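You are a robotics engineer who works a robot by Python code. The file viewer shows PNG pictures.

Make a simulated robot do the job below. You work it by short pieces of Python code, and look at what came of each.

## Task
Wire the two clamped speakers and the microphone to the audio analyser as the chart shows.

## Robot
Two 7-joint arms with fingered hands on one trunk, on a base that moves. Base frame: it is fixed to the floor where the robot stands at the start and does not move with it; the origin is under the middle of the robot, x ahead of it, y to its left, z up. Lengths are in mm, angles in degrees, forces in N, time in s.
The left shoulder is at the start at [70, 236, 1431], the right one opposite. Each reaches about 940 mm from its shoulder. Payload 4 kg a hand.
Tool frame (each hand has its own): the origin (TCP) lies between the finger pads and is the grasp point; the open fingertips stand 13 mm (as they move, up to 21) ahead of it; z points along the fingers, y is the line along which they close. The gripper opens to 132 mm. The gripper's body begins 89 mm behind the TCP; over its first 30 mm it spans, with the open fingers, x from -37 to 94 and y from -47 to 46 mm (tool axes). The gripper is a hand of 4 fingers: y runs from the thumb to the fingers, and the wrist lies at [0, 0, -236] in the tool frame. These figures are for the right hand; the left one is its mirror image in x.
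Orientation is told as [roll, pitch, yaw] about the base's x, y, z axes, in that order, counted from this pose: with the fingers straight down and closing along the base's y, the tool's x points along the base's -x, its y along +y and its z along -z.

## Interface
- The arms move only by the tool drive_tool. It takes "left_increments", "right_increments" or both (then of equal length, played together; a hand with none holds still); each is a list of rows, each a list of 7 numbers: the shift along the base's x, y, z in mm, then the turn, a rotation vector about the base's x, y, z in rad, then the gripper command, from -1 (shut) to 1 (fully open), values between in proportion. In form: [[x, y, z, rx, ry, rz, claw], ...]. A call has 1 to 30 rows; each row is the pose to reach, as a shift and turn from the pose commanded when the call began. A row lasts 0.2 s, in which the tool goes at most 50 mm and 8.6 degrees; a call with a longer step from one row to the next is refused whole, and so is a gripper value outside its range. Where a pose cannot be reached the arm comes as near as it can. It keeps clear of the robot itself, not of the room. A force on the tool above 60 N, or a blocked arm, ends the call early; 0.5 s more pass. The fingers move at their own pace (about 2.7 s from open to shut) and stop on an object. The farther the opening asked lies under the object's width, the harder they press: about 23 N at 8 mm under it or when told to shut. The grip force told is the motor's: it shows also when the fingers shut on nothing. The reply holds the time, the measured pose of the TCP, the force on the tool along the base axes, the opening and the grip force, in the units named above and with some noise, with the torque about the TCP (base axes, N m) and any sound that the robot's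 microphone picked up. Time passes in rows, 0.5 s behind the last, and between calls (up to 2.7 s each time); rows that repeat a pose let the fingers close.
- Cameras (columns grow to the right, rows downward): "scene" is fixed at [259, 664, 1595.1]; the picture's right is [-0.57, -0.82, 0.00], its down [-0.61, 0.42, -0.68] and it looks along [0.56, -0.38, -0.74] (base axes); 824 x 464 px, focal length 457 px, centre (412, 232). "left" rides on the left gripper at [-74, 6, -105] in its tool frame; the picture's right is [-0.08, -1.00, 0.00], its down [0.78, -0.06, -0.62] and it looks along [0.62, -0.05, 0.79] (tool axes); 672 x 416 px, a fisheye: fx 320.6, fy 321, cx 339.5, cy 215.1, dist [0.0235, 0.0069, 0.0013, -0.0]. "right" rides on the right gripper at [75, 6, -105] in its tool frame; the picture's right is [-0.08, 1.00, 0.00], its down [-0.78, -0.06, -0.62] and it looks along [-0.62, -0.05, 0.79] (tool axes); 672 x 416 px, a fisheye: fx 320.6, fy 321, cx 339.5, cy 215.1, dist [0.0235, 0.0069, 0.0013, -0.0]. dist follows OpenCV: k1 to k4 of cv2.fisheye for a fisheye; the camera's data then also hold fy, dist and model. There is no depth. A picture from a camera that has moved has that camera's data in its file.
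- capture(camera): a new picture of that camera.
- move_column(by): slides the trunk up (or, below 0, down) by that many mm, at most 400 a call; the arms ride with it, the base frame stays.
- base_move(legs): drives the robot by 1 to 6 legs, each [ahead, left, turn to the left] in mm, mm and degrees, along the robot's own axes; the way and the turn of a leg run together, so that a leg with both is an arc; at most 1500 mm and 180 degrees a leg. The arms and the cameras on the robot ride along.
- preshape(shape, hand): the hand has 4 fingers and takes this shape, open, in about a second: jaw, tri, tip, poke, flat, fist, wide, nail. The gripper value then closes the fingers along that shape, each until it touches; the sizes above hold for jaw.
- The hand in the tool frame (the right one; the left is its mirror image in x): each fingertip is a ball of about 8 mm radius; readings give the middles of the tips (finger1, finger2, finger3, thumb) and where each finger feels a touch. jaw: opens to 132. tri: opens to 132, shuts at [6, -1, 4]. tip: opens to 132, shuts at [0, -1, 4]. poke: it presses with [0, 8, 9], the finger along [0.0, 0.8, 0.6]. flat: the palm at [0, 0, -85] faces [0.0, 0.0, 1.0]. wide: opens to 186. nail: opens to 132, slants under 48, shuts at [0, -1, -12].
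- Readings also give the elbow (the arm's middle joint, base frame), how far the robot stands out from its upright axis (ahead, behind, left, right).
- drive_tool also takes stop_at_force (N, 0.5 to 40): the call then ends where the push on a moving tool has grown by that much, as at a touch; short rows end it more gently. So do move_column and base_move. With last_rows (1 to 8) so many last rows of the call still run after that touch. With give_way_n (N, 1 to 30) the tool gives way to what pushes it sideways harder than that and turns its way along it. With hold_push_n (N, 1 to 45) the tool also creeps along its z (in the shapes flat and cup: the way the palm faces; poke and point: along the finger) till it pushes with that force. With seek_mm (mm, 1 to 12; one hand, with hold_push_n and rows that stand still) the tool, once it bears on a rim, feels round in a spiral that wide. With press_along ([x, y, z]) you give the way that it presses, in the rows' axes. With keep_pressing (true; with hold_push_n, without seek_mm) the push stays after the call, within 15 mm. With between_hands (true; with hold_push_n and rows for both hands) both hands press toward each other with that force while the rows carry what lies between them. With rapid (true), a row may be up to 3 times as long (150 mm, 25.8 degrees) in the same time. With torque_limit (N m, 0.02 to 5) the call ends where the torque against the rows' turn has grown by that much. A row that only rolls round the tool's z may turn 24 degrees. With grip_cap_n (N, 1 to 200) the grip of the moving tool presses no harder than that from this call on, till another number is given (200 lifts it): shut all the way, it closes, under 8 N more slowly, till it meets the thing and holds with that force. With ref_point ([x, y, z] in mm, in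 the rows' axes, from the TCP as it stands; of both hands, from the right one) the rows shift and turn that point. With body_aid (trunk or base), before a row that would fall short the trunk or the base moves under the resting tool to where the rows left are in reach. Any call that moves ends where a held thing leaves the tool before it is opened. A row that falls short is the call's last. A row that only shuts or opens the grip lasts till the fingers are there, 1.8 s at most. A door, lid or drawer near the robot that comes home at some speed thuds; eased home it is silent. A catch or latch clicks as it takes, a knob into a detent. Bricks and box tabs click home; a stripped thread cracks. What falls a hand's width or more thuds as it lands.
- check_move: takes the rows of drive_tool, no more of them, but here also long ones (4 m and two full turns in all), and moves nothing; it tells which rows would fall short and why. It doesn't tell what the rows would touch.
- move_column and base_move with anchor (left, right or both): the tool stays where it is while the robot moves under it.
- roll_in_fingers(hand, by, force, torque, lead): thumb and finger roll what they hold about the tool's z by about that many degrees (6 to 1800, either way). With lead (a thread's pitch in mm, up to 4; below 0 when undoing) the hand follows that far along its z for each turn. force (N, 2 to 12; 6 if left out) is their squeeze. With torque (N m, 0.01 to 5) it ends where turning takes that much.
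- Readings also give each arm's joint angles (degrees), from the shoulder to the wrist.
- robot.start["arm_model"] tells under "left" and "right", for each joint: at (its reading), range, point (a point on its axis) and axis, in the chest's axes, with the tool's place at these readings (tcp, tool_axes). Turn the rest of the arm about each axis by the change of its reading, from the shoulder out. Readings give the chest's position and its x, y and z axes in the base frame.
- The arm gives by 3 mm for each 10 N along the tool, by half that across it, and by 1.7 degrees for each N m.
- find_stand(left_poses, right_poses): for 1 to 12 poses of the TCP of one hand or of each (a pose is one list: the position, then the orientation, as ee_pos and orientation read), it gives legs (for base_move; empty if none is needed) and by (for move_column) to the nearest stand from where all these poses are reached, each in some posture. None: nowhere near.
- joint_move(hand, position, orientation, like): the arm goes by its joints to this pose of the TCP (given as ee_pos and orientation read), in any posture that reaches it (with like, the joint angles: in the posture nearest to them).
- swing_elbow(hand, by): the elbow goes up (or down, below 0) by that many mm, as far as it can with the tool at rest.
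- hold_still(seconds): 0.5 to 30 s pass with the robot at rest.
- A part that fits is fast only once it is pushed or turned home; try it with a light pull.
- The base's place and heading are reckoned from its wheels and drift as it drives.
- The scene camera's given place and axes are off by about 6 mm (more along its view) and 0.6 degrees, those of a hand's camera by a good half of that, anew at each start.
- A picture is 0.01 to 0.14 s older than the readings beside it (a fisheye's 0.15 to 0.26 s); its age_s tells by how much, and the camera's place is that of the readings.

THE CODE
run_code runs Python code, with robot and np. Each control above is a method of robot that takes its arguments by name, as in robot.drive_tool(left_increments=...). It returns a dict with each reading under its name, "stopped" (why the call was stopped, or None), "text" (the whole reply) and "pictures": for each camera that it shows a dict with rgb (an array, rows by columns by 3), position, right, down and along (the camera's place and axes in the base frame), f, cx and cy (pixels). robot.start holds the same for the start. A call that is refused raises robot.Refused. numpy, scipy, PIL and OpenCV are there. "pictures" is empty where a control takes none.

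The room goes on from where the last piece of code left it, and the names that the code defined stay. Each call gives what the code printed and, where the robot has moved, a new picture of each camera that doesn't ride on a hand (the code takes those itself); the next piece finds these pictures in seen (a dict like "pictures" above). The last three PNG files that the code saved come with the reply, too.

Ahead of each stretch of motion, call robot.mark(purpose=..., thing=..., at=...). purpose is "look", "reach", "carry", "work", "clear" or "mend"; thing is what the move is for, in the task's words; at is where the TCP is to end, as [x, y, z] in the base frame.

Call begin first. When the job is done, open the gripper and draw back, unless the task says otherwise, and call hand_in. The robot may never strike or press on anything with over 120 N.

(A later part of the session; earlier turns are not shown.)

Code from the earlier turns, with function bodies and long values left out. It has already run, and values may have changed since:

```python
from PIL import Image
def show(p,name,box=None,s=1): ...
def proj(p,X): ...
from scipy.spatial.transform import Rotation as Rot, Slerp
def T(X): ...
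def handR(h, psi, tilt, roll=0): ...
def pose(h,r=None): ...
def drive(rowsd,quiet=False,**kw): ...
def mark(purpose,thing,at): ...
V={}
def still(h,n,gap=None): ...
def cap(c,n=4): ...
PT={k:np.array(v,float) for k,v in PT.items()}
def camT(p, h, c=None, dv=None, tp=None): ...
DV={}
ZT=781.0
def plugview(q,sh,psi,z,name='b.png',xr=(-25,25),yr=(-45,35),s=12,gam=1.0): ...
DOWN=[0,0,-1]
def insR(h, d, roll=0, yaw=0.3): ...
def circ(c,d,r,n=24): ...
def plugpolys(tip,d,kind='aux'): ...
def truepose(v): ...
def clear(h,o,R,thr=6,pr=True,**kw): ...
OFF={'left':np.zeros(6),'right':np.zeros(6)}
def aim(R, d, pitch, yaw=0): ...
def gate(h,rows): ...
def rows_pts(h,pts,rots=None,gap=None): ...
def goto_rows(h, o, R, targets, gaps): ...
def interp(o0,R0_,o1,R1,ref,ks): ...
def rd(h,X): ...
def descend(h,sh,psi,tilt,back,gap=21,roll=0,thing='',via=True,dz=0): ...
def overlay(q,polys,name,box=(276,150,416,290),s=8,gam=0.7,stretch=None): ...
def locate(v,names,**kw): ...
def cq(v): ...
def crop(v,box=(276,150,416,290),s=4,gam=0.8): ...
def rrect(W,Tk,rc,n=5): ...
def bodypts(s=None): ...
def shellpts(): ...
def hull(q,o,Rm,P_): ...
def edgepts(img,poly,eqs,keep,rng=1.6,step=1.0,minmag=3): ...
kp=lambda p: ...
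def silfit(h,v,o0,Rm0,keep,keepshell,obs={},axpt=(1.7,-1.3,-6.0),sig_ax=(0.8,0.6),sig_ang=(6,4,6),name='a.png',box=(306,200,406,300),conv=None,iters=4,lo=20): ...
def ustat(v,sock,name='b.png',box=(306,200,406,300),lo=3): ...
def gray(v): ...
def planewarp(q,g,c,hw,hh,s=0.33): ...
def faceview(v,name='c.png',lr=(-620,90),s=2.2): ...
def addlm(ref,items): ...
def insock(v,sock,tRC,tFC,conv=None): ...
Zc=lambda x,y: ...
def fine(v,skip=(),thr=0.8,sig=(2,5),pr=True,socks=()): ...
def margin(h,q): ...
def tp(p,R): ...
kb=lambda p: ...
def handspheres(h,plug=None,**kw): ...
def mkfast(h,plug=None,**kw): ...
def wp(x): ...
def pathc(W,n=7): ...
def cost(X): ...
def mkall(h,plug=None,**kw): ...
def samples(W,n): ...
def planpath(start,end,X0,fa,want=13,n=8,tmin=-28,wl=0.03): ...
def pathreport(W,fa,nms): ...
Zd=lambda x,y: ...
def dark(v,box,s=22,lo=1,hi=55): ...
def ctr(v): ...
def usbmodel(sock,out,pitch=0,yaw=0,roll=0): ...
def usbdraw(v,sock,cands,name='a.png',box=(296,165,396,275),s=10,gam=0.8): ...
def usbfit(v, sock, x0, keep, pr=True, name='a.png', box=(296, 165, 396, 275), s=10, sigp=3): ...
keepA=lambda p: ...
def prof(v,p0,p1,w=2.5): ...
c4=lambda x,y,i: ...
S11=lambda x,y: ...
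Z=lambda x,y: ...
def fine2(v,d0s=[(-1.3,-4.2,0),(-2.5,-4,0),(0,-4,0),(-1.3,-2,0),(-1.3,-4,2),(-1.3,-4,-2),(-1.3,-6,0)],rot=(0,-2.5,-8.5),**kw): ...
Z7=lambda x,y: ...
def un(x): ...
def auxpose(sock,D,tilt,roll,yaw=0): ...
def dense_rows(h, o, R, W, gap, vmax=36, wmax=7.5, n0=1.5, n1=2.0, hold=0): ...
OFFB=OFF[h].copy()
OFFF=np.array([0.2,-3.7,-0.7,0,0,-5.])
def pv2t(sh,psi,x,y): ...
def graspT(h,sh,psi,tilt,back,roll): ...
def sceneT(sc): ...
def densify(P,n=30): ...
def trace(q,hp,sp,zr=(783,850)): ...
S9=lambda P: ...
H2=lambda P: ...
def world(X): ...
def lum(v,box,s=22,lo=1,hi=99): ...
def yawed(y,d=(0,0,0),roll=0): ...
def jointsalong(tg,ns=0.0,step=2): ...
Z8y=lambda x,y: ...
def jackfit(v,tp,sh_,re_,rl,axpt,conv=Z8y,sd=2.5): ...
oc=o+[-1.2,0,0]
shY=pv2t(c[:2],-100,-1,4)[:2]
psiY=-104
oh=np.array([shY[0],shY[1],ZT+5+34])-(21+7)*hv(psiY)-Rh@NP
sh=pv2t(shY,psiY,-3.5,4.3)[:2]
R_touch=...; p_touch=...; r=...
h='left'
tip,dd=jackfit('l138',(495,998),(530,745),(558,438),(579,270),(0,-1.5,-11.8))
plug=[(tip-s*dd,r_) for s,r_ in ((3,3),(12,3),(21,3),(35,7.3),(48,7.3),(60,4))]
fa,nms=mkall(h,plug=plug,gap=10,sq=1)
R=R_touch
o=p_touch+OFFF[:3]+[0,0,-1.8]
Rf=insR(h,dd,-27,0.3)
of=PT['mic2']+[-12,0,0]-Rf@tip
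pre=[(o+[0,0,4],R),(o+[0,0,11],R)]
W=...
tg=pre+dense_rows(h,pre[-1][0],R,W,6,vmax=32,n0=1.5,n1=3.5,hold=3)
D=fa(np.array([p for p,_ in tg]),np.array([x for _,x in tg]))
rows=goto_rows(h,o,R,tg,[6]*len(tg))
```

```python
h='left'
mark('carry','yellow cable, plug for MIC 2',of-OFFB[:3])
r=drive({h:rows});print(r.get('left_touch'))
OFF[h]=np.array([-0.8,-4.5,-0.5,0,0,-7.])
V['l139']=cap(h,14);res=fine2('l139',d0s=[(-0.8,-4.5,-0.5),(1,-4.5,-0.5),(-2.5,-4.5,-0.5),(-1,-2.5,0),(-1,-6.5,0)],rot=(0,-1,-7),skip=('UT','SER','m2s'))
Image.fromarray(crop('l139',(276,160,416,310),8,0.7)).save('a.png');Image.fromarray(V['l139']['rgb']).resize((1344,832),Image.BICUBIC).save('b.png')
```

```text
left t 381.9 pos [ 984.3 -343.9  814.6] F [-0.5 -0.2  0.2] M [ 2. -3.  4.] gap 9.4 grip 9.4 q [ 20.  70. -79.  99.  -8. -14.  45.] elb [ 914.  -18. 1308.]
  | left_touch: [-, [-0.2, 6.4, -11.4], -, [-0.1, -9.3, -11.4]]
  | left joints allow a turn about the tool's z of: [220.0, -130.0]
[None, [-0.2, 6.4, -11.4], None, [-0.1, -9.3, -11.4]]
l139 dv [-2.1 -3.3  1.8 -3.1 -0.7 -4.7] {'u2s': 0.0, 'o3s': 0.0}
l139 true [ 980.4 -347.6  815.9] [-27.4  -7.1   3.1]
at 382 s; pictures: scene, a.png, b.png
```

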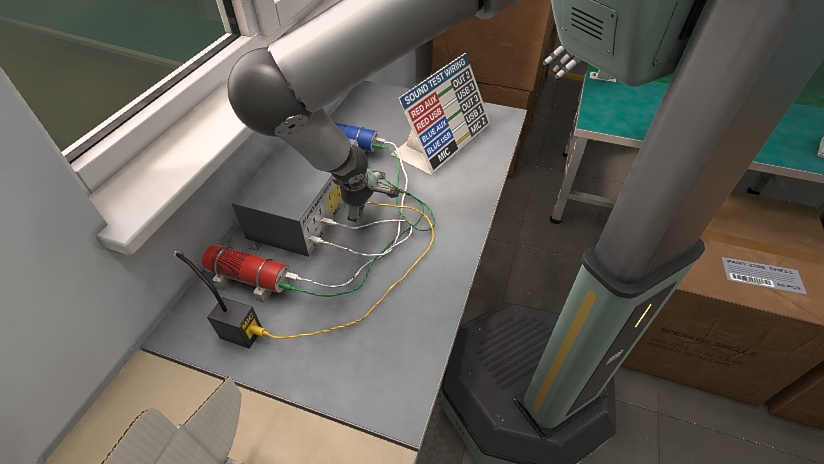

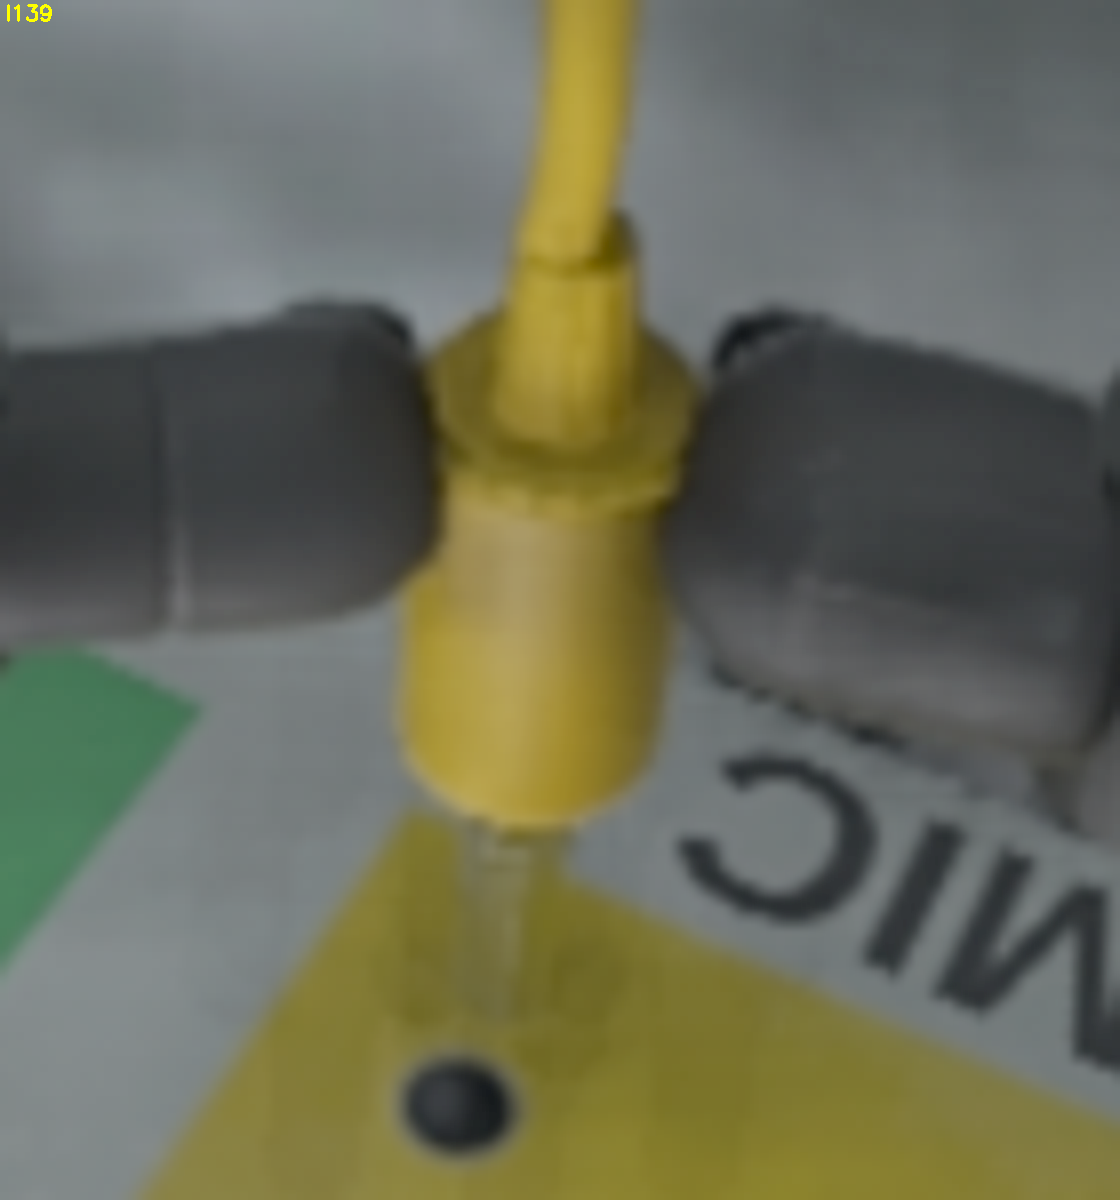

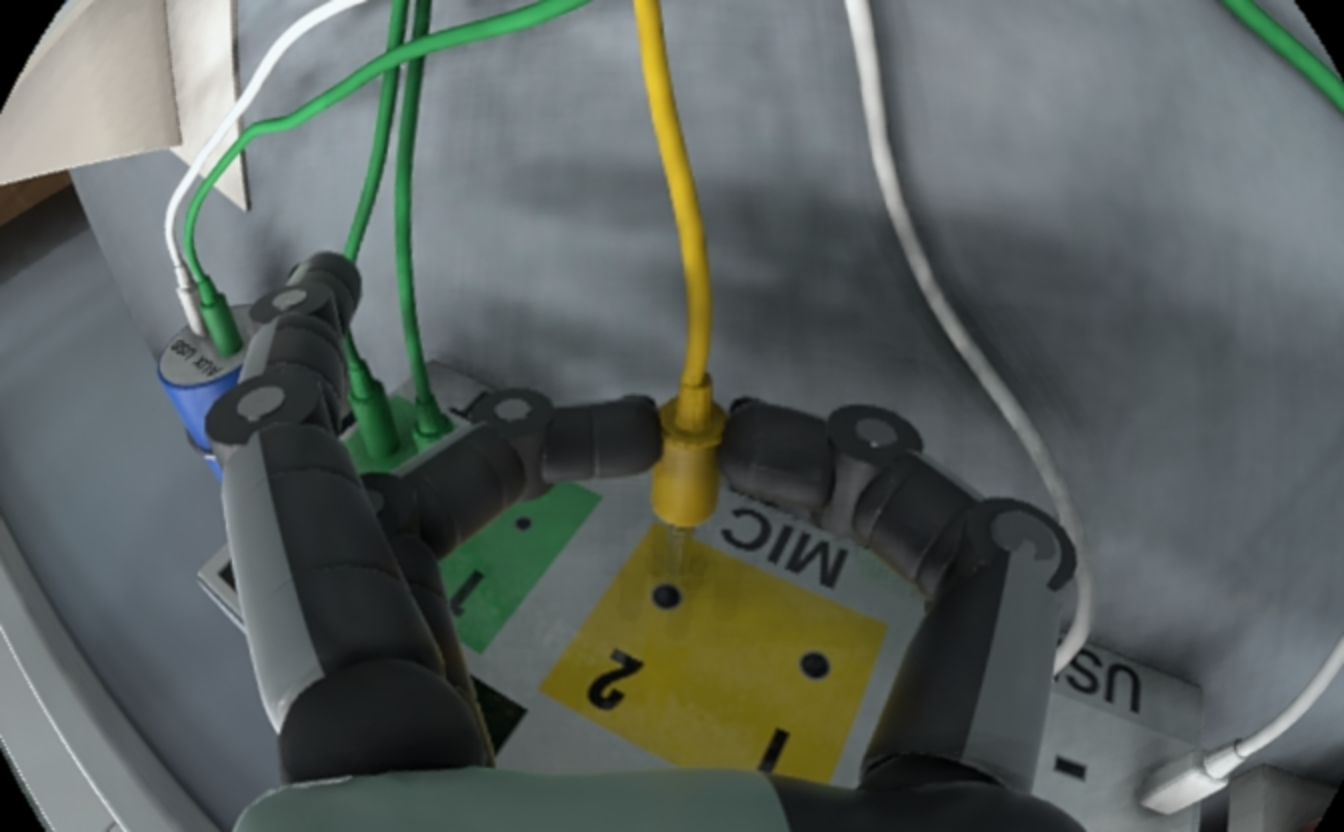

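```python
h='left'
o,R=locate('l139',['mic2','mic1','out1','usb2'],sig=(2,5));print(o)
tip,dd=jackfit('l139',(497,985),(531,720),(562,412),(576,240),(0,-1.5,-11.0),sd=3)
print('socket-tip',PT['mic2']-(o+R@tip),'axis',R@dd*100)
overlay(camT(V['l139'],h,dv=DV['l139']),plugpolys(o+R@tip,R@dd,'jack')+[(circ(PT['mic2'],np.array([1.,0,0]),3.4),(255,0,0))],'b.png',box=(276,160,416,310),gam=0.6)
```

```text
dv [ 0.6 -1.4 -0.2 -0.1 -0.  -7.5] {'mic2': 0.1, 'mic1': 0.1, 'out1': 0.0, 'usb2': 0.0}
[ 983.1 -345.6  813.9]
tip [50.2 -1.5 -4.6] yaw/pitch dev [-0.7 -0.7] res [ 0.3 -0.2 -0.5  0.4  0.  -0.6  0.5  0.4 -0.  -0.8 -0.  -0.2 -0.2] tip ahead of pinch 50.6
socket-tip [12.2 -1.3  1.2] axis [100.    0.5   0.4]
at 382 s; pictures: b.png
```

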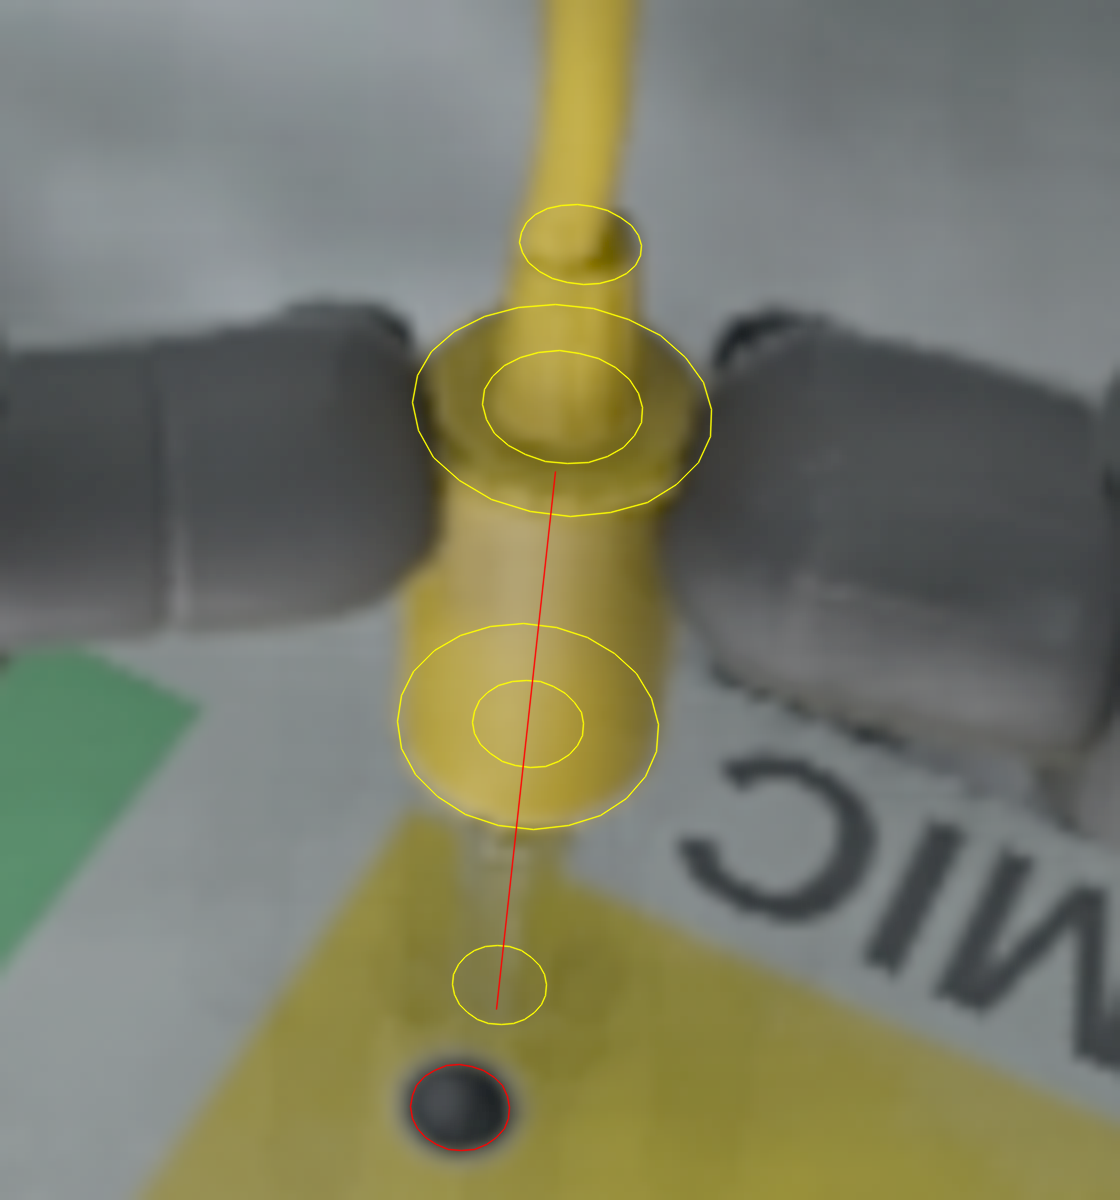

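```python
h='left';p0=pose(h)[0];OFF[h]=np.array([0.5,-1.8,-0.2,0,0,-7.5])
Rx=aim(R,dd,0);ox=PT['mic2']-Rx@tip;sl=Slerp([0,1],Rot.from_matrix([R,Rx]));d=ox-o
tg=[(o+[a_,d[1]*k,d[2]*k],sl(k).as_matrix()) for a_,k in [(2,0.4),(4.8,0.8),(7.5,1),(9.8,1)]+[(9.8+1.6*j,1) for j in range(1,10)]]
rows=goto_rows(h,o,R,tg,[6]*len(tg));gate(h,rows)
mark('work','yellow plug into MIC 2',rd(h,ox+[15,0,0]))
r=drive({h:rows},stop_at_force=3);print(r.get('left_touch'),pose(h)[0]-p0)
V['l140']=cap(h,14);o,R=locate('l140',['mic1','out1','usb2'],sig=(2,5));print(o,'socket-tip',PT['mic2']-(o+R@tip))
overlay(camT(V['l140'],h,dv=DV['l140']),plugpolys(o+R@tip,R@dd,'jack')+[(circ(PT['mic2'],np.array([1.,0,0]),3.4),(255,0,0))],'b.png',box=(276,160,416,310),gam=0.6)
```

```text
STOPPED stopped in row 13 (left hand): the force on the tool changed by as much as was asked; the commanded pose now lies on the row's line, as far along as the tool got
left t 385.5 pos [1006.  -345.8  817.8] F [-1.6  0.5 -1.2] M [ 2. -0.  3.] gap 9.5 grip 9.9 q [ 22.  70. -78.  96. -11. -11.  45.] elb [ 917.  -23. 1308.]
  | left_touch: [-, [-0.6, 6.4, -10.9], -, [0.3, -8.9, -10.8]]
  | left joints allow a turn about the tool's z of: [230.0, -130.0]
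  | stopped in row 13 (left hand): the force on the tool changed by as much as was asked; the commanded pose now lies on the row's line, as far along as the tool got
[None, [-0.6, 6.4, -10.9], None, [0.3, -8.9, -10.8]] [21.7 -1.9  3.2]
dv [ -3.9  -2.7   2.1 -18.8  -0.5 -32.2] {'mic1': 0.7, 'out1': 0.3, 'usb2': 0.2}
[ 999.9 -347.6  818.7] socket-tip [-4.9  1.9 -3.1]
at 386 s; pictures: scene, b.png
```

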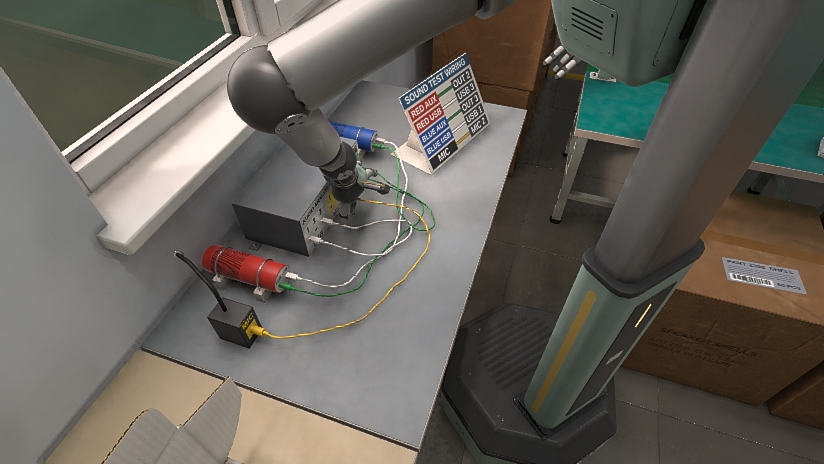

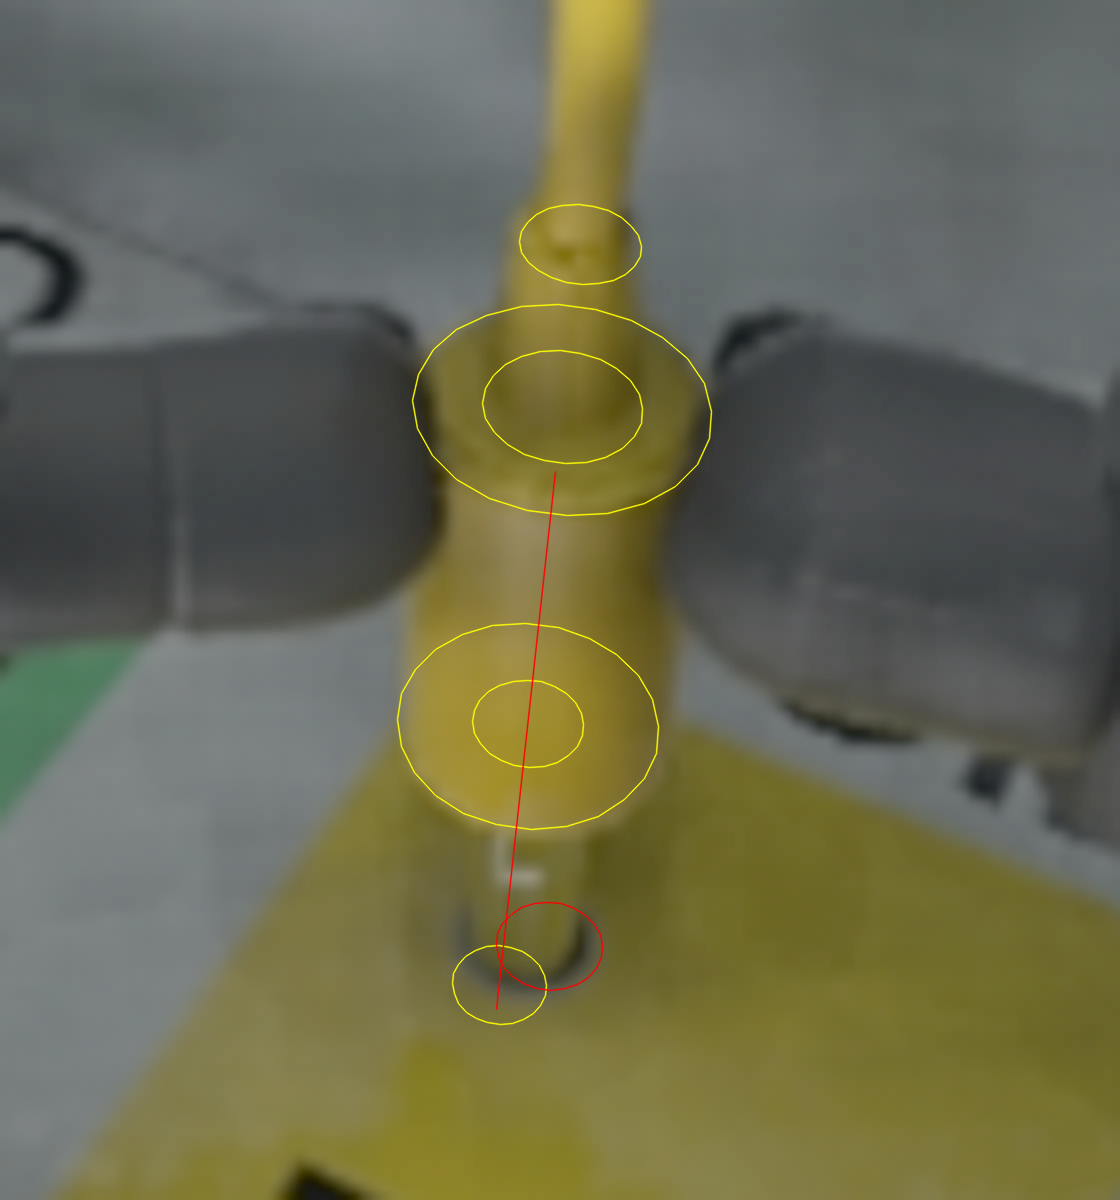

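```python
h='left'
Image.fromarray(V['l140']['rgb']).resize((1344,832),Image.BICUBIC).save('a.png')
q=camT(V['l140'],h,dv=OFF[h]);print({n:np.round(proj(q,PT[n])*2) for n in ('mic1','mic2','out1','usb2')})
o,R=locate('l140',['mic1','usb2'],sig=(2,5),guess={});print(o,PT['mic2']-(o+R@tip))
o,R=locate('l140',['mic2','mic1','usb2'],sig=(2,5),guess={'mic2':Z8y(523,935)});print(o,PT['mic2']-(o+R@tip),'pinch',o+R@(tip-50.6*dd)-PT['mic2'])
clear(h,o,R,thr=14,gap=9)
```

```text
{'mic1': array([844., 623.]), 'mic2': array([679., 549.]), 'out1': array([522., 474.]), 'usb2': array([1121.,  734.])}
dv [ 0.3 -3.1 -0.7 -1.   0.1 -7.1] {'mic1': 0.0, 'usb2': 0.0}
[1004.1 -348.   815.8] [-8.9  1.3 -0.3]
dv [ -2.8  -3.7   0.3  -0.5  -0.2 -17.8] {'mic2': 0.5, 'mic1': 2.0, 'usb2': 0.2}
[1001.  -348.6  816.8] [-5.9  2.4 -1.3] pinch [-44.7  -1.9   1.5]
   clear: [(12.7, 'spNdist', 'plug out2'), (13.8, 'spNdist', 'ana')]
at 386 s; pictures: a.png
```

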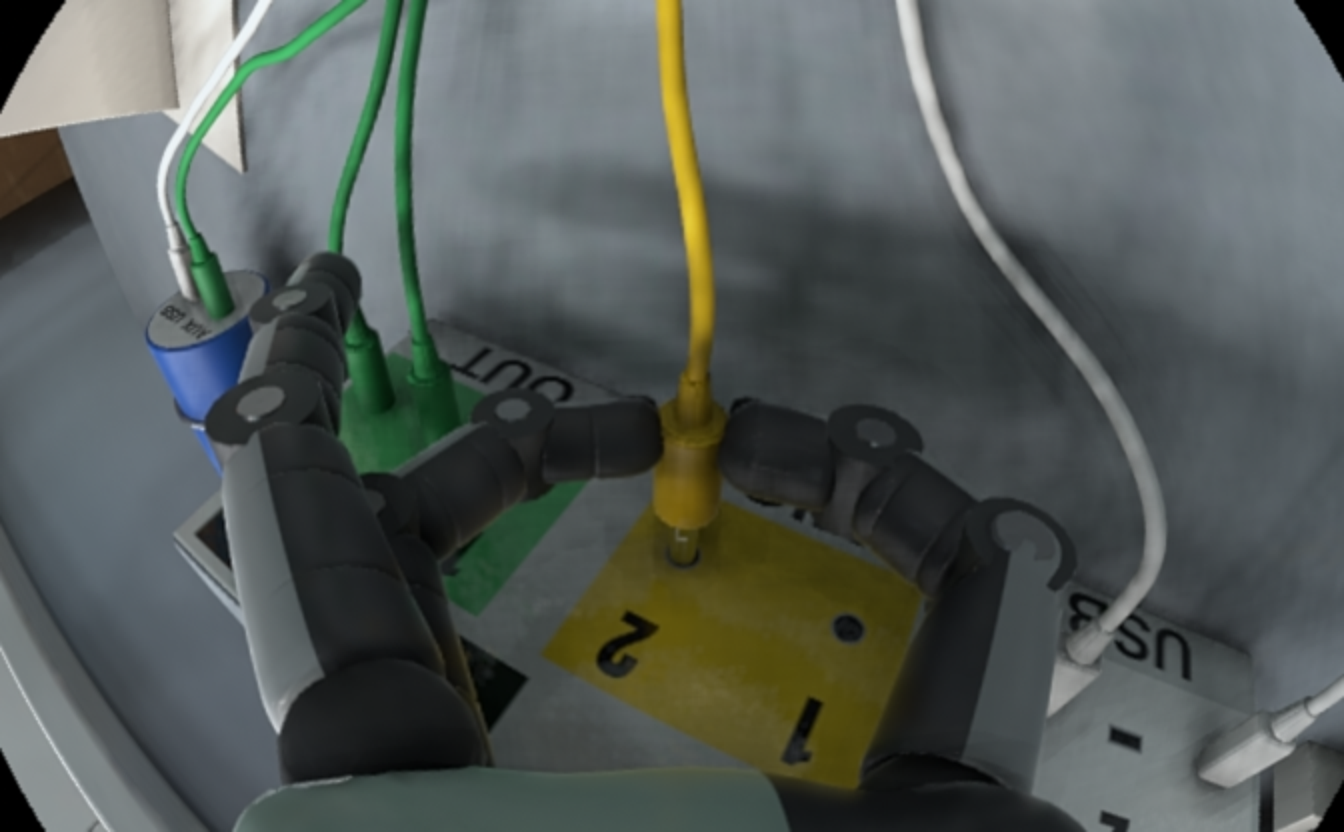

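```python
h='left';p0=pose(h)[0]
pts=[(0.3,0.5,-0.3),(1,0.9,-0.5)]+[(1+2*k,1.0,-0.5+0.06*k) for k in range(1,6)]+[(11,1.0,-0.2)]*2
rows=rows_pts(h,pts,gap=0);gate(h,rows)
r=drive({h:rows},stop_at_force=15,grip_cap_n=18);print(r.get('left_touch'),pose(h)[0]-p0,T(r.get('left_mean force',r['left_force'])))
V['l141']=cap(h,14);o,R=locate('l141',['mic1','usb2'],sig=(2,5));print(o,'socket-tip',PT['mic2']-(o+R@tip));clear(h,o,R,thr=14,gap=9)
overlay(camT(V['l141'],h,dv=DV['l141']),plugpolys(o+R@tip,R@dd,'jack')+[(circ(PT['mic2'],np.array([1.,0,0]),3.4),(255,0,0))],'b.png',box=(276,160,416,310),gam=0.6)
BT=np.array([0,-1.6,-11.5])
for yaw,dt in ((0,0),(-3,0),(-5,0),(-5,4)):
    Rb=Rot.from_euler('z',yaw,degrees=True).as_matrix()@R@Rot.from_euler('y',dt,degrees=True).as_matrix()
    for D in (31,47): print(yaw,dt,D,clear(h,PT['mic2']-[D,0,0]-Rb@BT,Rb,thr=10,gap=3,pr=False))
```

```text
left t 387.4 pos [1013.9 -342.7  815.6] F [-5.5  0.3  0.6] M [ 0. -5.  3.] gap 8.6 grip 17.7 q [ 23.  70. -77.  95. -12.  -9.  45.] elb [ 917.  -24. 1306.]
  | left_touch: [-, [0.2, 6.2, -10.3], -, [0.0, -9.0, -11.6]]
  | left joints allow a turn about the tool's z of: [230.0, -130.0]
[None, [0.2, 6.2, -10.3], None, [0.0, -9.0, -11.6]] [ 7.8  3.1 -2.2] [-5.4  0.4  0.7]
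dv [ 0.3 -4.4  1.1  0.3 -0.2 -7.1] {'mic1': 0.0, 'usb2': 0.0}
[1011.  -347.2  815.6] socket-tip [-15.8   0.7   0.1]
   clear: [(3.2, 'spNdist', 'ana'), (5.9, 'spNprox', 'ana'), (8.7, 'palm', 'ana'), (9.6, 'spCdist', 'plug out2'), (11.6, 'spNdist', 'plug out2'), (12.0, 'spCdist', 'cord green2')]
0 0 31 [(-0.7, 'spNdist', 'ana'), (2.0, 'spNprox', 'ana'), (4.9, 'palm', 'ana'), (8.2, 'spCdist', 'plug out2')]
0 0 47 []
-3 0 31 [(1.2, 'palm', 'ana'), (2.7, 'spNdist', 'ana'), (3.7, 'spNprox', 'ana'), (9.3, 'spCdist', 'plug out2')]
-3 0 47 []
-5 0 31 [(-1.3, 'palm', 'ana'), (4.7, 'spNdist', 'ana'), (4.9, 'spNprox', 'ana')]
-5 0 47 []
-5 4 31 [(5.1, 'palm', 'ana'), (5.2, 'spNdist', 'ana'), (7.8, 'spNprox', 'ana'), (8.8, 'spCdist', 'plug out2')]
-5 4 47 []
at 387 s; pictures: scene, b.png
```

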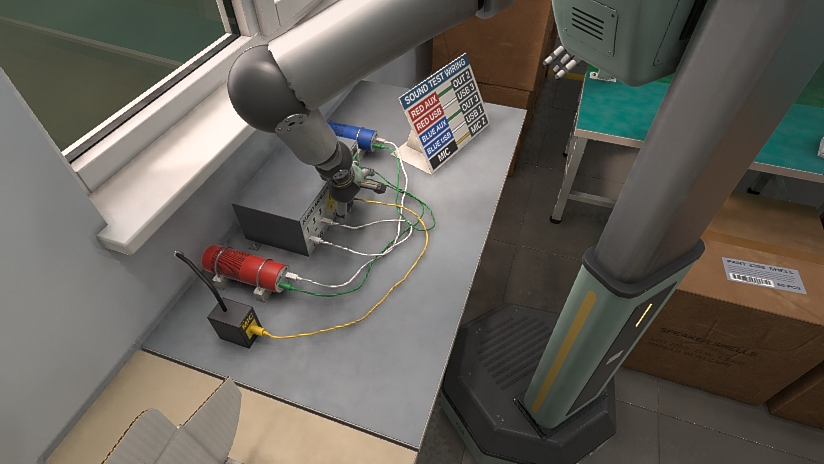

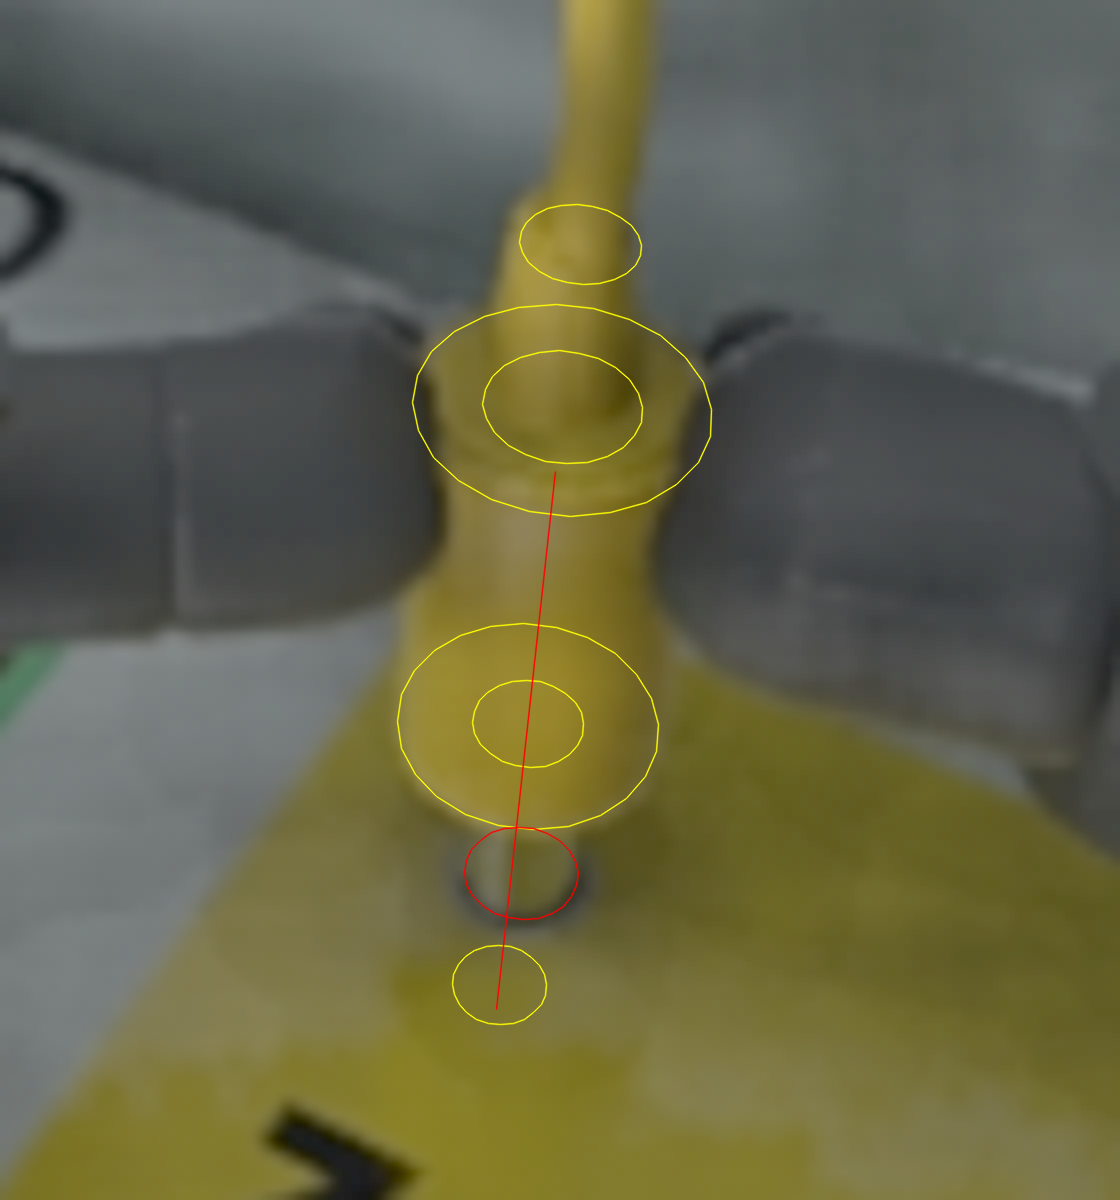

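```python
h='left';o,R=truepose('l141');oc=o+[3.0,-0.1,-0.1]
Pn=o+R@np.array([0,-1.5,-10.8]);print(Pn-PT['mic2'])
Rb=Rot.from_euler('z',-4.5,degrees=True).as_matrix()@R@Rot.from_euler('y',4,degrees=True).as_matrix()
Pb=Pn+[-12.1,0.2,0];ob=Pb-Rb@BT
mid=interp(o,R,ob,Rb,BT,(0.3,0.7,0.95,1,1))
tg=[(o+[0.6,0,0],R),(o,R),(o+[-0.3,0,0],R)]+mid+[mid[-1]]*3
gaps=[0,20,20,20,20,20,20,20,0,0,0]
rows=goto_rows(h,oc,R,tg,gaps);gate(h,rows)
mark('work','yellow plug into MIC 2',rd(h,ob))
r=drive({h:rows},grip_cap_n=12);print(r.get('left_touch'),T(r.get('left_mean force',r['left_force'])),r['left_fingertips'])
V['l142']=cap(h,14);o,R=locate('l142',['mic1','usb2'],sig=(2,5));print(o,ob,'pinch',o+R@BT-PT['mic2'])
q=camT(V['l142'],h,dv=DV['l142']);n=np.array([1.,0,0])
overlay(q,plugpolys(PT['mic2']+[15.5,0,0],n,'jack')[2:-1]+[(circ(PT['mic2'],n,3.4),(255,0,0))],'b.png',box=(276,160,416,310),gam=0.6)
```

```text
[-34.8   0.   -0.2]
left t 391.9 pos [1002.  -344.1  815.9] F [-1.7  0.7 -0.1] M [-1. -0.  7.] gap 2.0 grip 5.7 q [ 21.  70. -78.  97.  -7. -12.  41.] elb [ 915.  -18. 1305.]
  | left_touch: [-, [0.8, 0.5, -11.4], -, [3.7, -6.8, -12.8]]
  | left joints allow a turn about the tool's z of: [220.0, -140.0]
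[None, [0.8, 0.5, -11.4], None, [3.7, -6.8, -12.8]] [-0.6  0.4 -0.1] [[-23.4, 89.5, -1.8], [-0.8, 7.0, -10.9], [23.1, 82.7, 1.0], [-0.3, -12.7, -12.7]]
dv [ 1.1 -4.1  0.  -0.3 -0.  -8. ] {'mic1': 0.0, 'usb2': 0.0}
[1000.  -347.2  814.8] [ 999.2 -347.6  815.2] pinch [-46.1   0.6  -0.5]
at 392 s; pictures: scene, b.png
```

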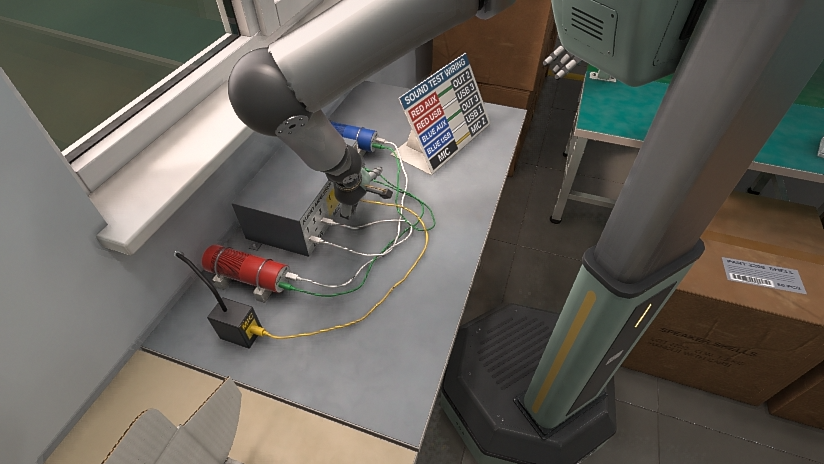

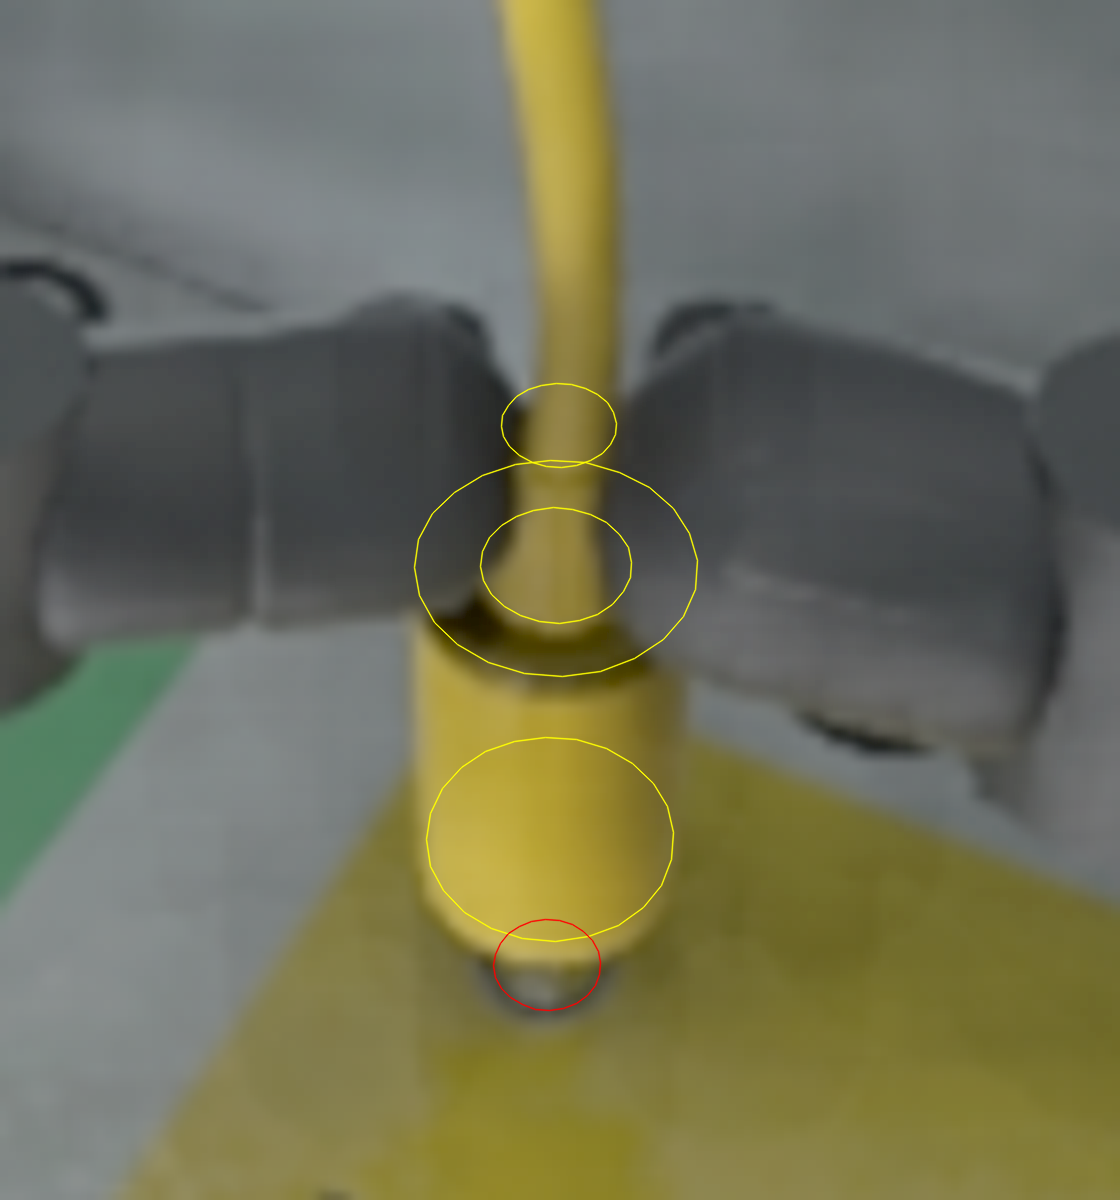

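```python
h='left';p0=pose(h)[0]
pts=[(0.2,0,0),(0.6,0,0),(1.4,0,0)]+[(1.4+2*k,0.03*k,0.08*k) for k in range(1,12)]+[(23.4,0.33,0.9)]*3
rows=rows_pts(h,pts,gap=0);gate(h,rows)
r=drive({h:rows},stop_at_force=22,grip_cap_n=200);print(r.get('left_touch'),pose(h)[0]-p0,T(r.get('left_mean force',r['left_force'])))
V['l143']=cap(h,14);o,R=locate('l143',['mic1','usb2'],sig=(2,5));print(o,'pinch',o+R@BT-PT['mic2']);clear(h,o,R,thr=10,gap=3)
q=camT(V['l143'],h,dv=DV['l143'])
overlay(q,plugpolys(PT['mic2']+[29.6,0,0],n,'jack')[2:-1],'b.png',box=(276,160,416,310),gam=0.6)
```

```text
left t 395.4 pos [1015.1 -343.4  815.4] F [-18.6   2.5   0.1] M [ -1. -13.  20.] gap 1.2 grip 23.0 q [ 22.  69. -77.  94. -10. -10.  41.] elb [ 916.  -23. 1304.]
  | left_touch: [-, [0.0, 1.7, -11.3], -, [3.1, -6.4, -13.5]]
  | left joints allow a turn about the tool's z of: [220.0, -140.0]
  | heard: snap
[None, [0.0, 1.7, -11.3], None, [3.1, -6.4, -13.5]] [13.1  0.7 -0.5] [-16.6   1.8  -0.2]
dv [ 0.1 -4.3 -1.4 -0.4  0.2 -7.7] {'mic1': 0.0, 'usb2': 0.0}
[1013.8 -347.5  814.2] pinch [-32.2   0.2  -1.1]
   clear: [(5.1, 'spNdist', 'ana'), (6.6, 'palm', 'ana'), (7.9, 'spCdist', 'plug out2'), (7.9, 'spNprox', 'ana'), (9.8, 'spCdist', 'cord green2')]
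at 395 s; pictures: scene, b.png
```

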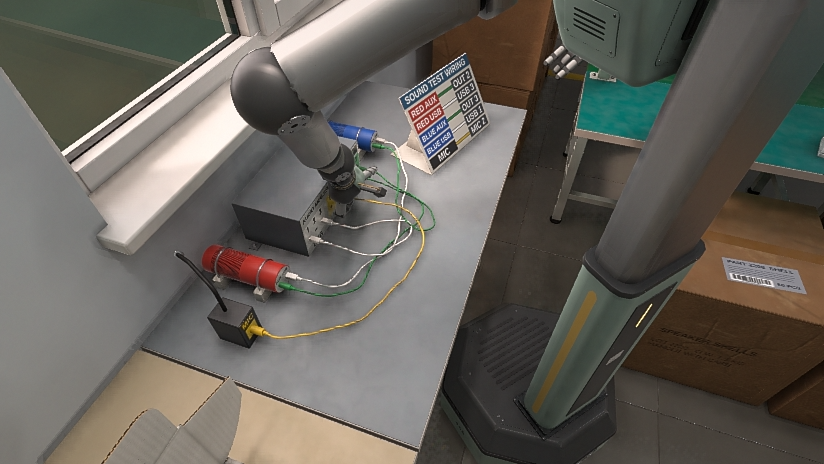

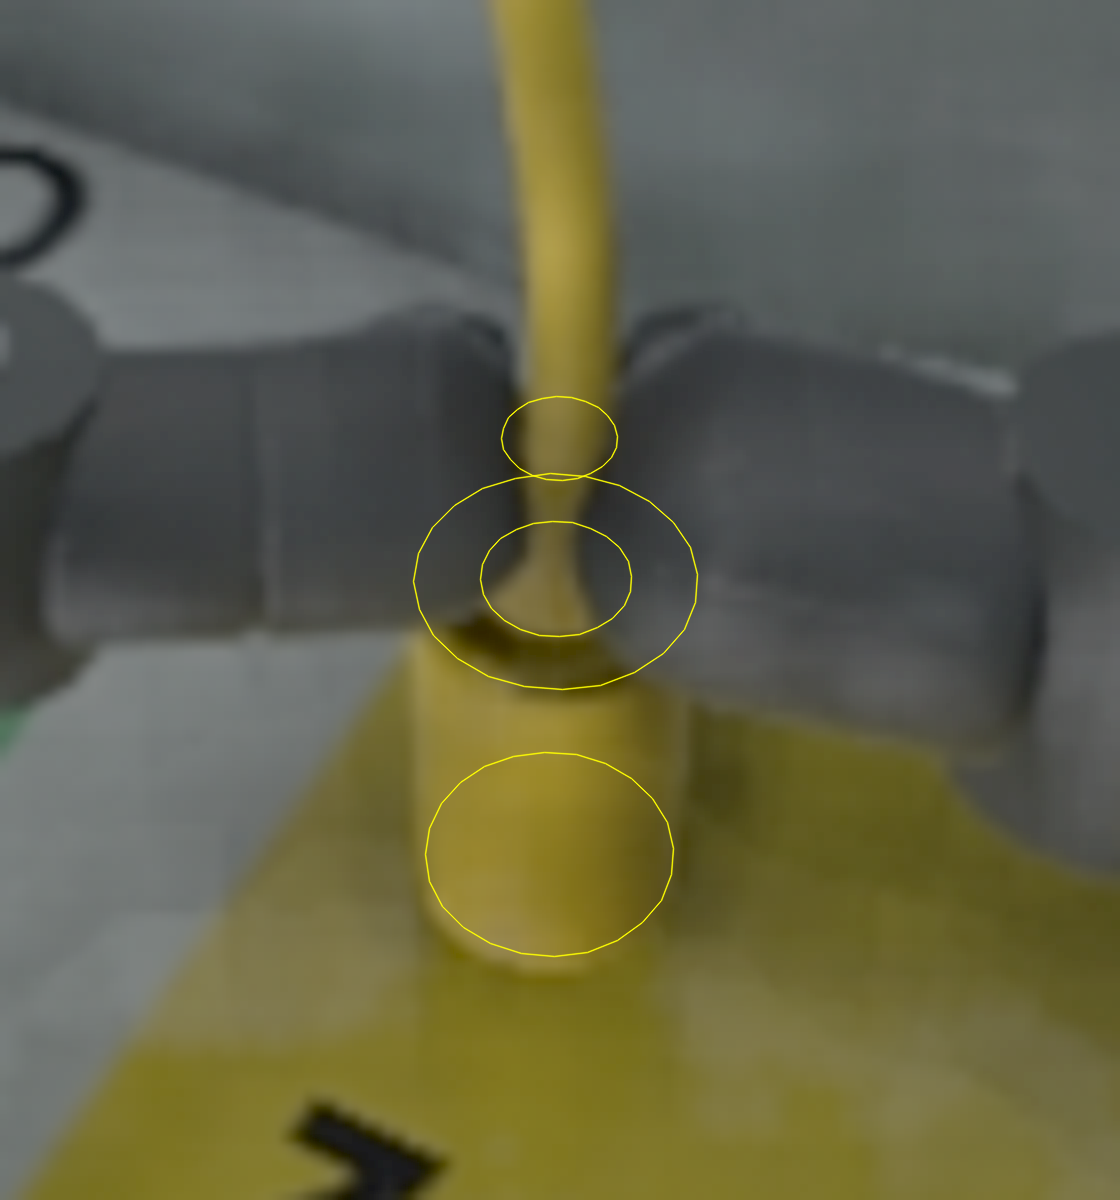

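```python
import inspect
print(h)
print(pose(h))
```

```text
left
(array([1015.1, -343.4,  815.4]), array([[ 1. , -0.1,  0.2],
       [ 0. , -0.9, -0.5],
       [ 0.2,  0.5, -0.9]]))
at 395 s; pictures: none, as the robot has not moved
```

```python
p0,R0=pose(h)
mark('work','MIC 2 plug (light pull check)',p0+np.array([-2.0,0,0]))
d=13.2
r=drive({h:rows_pts(h,[(-d*k,0,0) for k in (0.35,0.7,0.9,1,1,1,1)])})
print(r['text'])
p1,R1=pose(h);print(p1-p0)
```

```text
left t 397.3 pos [1015.  -344.3  817.1] F [ 2.1 -0.   0.4] M [-4.  3.  0.] gap 0.0 grip 22.8 q [ 21.  70. -77.  96.  -9. -11.  41.] elb [ 912.  -22. 1307.]
  | left_touch: [-, [-0.1, 2.3, -10.8], -, [1.4, -4.8, -12.1]]
  | left joints allow a turn about the tool's z of: [220.0, -140.0]
time_s: 397.3
left_ee_pos: [1021.8, 323.4, 817.1]
left_orientation: [27.5, 10.0, -143.0]
left_force: [1.7, 1.2, 0.4]
left_mean force: [2.28, 0.8, 0.08]
left_moment: [-0.05, 0.0, 0.0]
left_finger_gap: 0.0
left_finger_force: 22.8
left_shape: nail
left_fingertips: [[-23.4, 86.0, -0.2], [-0.2, 7.0, -11.6], [22.9, 77.2, 4.2], [0.8, -11.1, -12.8]]
left_touch: [-, [-0.1, 2.3, -10.8], -, [1.4, -4.8, -12.1]]
left_joint angles: [21.3, 70.0, -77.3, 95.8, -8.6, -11.2, 40.7]
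left_elbow: [748.1, 522.6, 1306.6]
right_ee_pos: [958.9, -322.4, 1014.1]
right_orientation: [-0.2, -25.1, 6.7]
right_force: [-0.1, -0.3, -0.6]
right_mean force: [-0.09, -0.01, -0.22]
right_moment: [0.0, 0.0, 0.01]
right_finger_gap: 131.7
right_finger_force: 0.0
right_shape: tip
right_fingertips: [[22.8, 102.0, -10.7], [-0.3, 74.2, 5.6], [-23.1, 101.8, -10.1], [-0.4, -76.5, 4.0]]
right_joint angles: [13.4, 73.8, -40.8, 137.2, -57.8, -45.1, 27.0]
right_elbow: [675.3, -586.5, 1333.5]
left joints allow a turn about the tool's z of: [220.0, -140.0]
trunk travel left (down, up): [-922.0, 18.0]
robot x, y, heading: [587.0, -22.0, -3.4]
stands out: [486.0, 288.0, 622.0, 640.0]
chest position: [590.2, -17.8, 1442.5]
chest axes: [[0.9983, -0.0588, -0.0023], [0.0588, 0.9983, -0.0005], [0.0023, 0.0004, 1.0]]
[-0.2 -0.9  1.7]
at 397 s; pictures: scene
```

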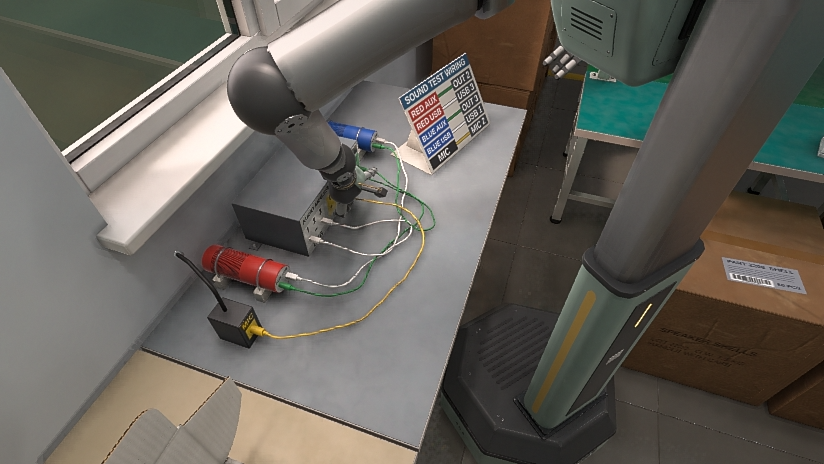

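```python
print(T(r['left_mean force']))
```

```text
[ 2.3 -0.7  0.1]
at 397 s; pictures: none, as the robot has not moved
```

```python
V['l144']=cap('left',6)
show(V['l144'],'a.png',None,1.6)
try:
    print(locate('l144',['mic1','usb2']))
    o,R=truepose('l144');print(o,Rot.from_matrix(R).as_euler('xyz',degrees=True))
    clear(h,o,R,thr=12,gap=0)
except Exception as e:
    import traceback;traceback.print_exc()
print(PT)
```

```text
dv [-0.2 -2.7  0.7 -1.2 -0.2 -5.9] {'mic1': 0.0, 'usb2': 0.0}
(array([1012.8, -347. ,  815.7]), array([[ 1. , -0.1,  0.2],
       [ 0. , -0.9, -0.5],
       [ 0.2,  0.5, -0.9]]))
[1012.8 -347.   815.7] [152.5  -9.9   0.4]
   clear: [(6.2, 'spNdist', 'ana'), (8.7, 'palm', 'ana'), (9.5, 'spNprox', 'ana'), (9.6, 'spCdist', 'plug out2'), (11.2, 'spCdist', 'cord green2')]
{'redaux': array([1044. ,  -56.7,  823. ]), 'redusb': array([1044. ,  -82.6,  823. ]), 'mic': array([1044.6,   50.5,  817.7]), 'out3': array([1044.3, -449.6,  824.6]), 'out2': array([1044.4, -419.5,  824.6]), 'out1': array([1044.4, -389.3,  824.6]), 'mic2': array([1044.5, -341.1,  824.6]), 'blueaux': array([1043.9, -556.7,  822.9]), 'blueusb': array([1043.9, -582.6,  822.9]), 'anaBL': array([1044.5, -172.3,  781.3]), 'foot': array([1003.1, -581.4,  783.8]), 'anaTLb': array([1216. , -173.3,  896.8]), 'bolt': array([1182.3, -159.9,  780.5]), 'anaBR': array([1044.5, -466.9,  781.8]), 'clampTL': array([1094.3,  -28. ,  809.5]), 'usb1': array([1044.4, -188.6,  824.7]), 'usb2': array([1044.4, -218.8,  824.7]), 'usb3': array([1044.4, -248.9,  824.7]), 'mic1': array([1044.5, -296.9,  824.6]), 'gus': array([ 974.6, -633.6,  784. ])}
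at 397 s; pictures: a.png
```

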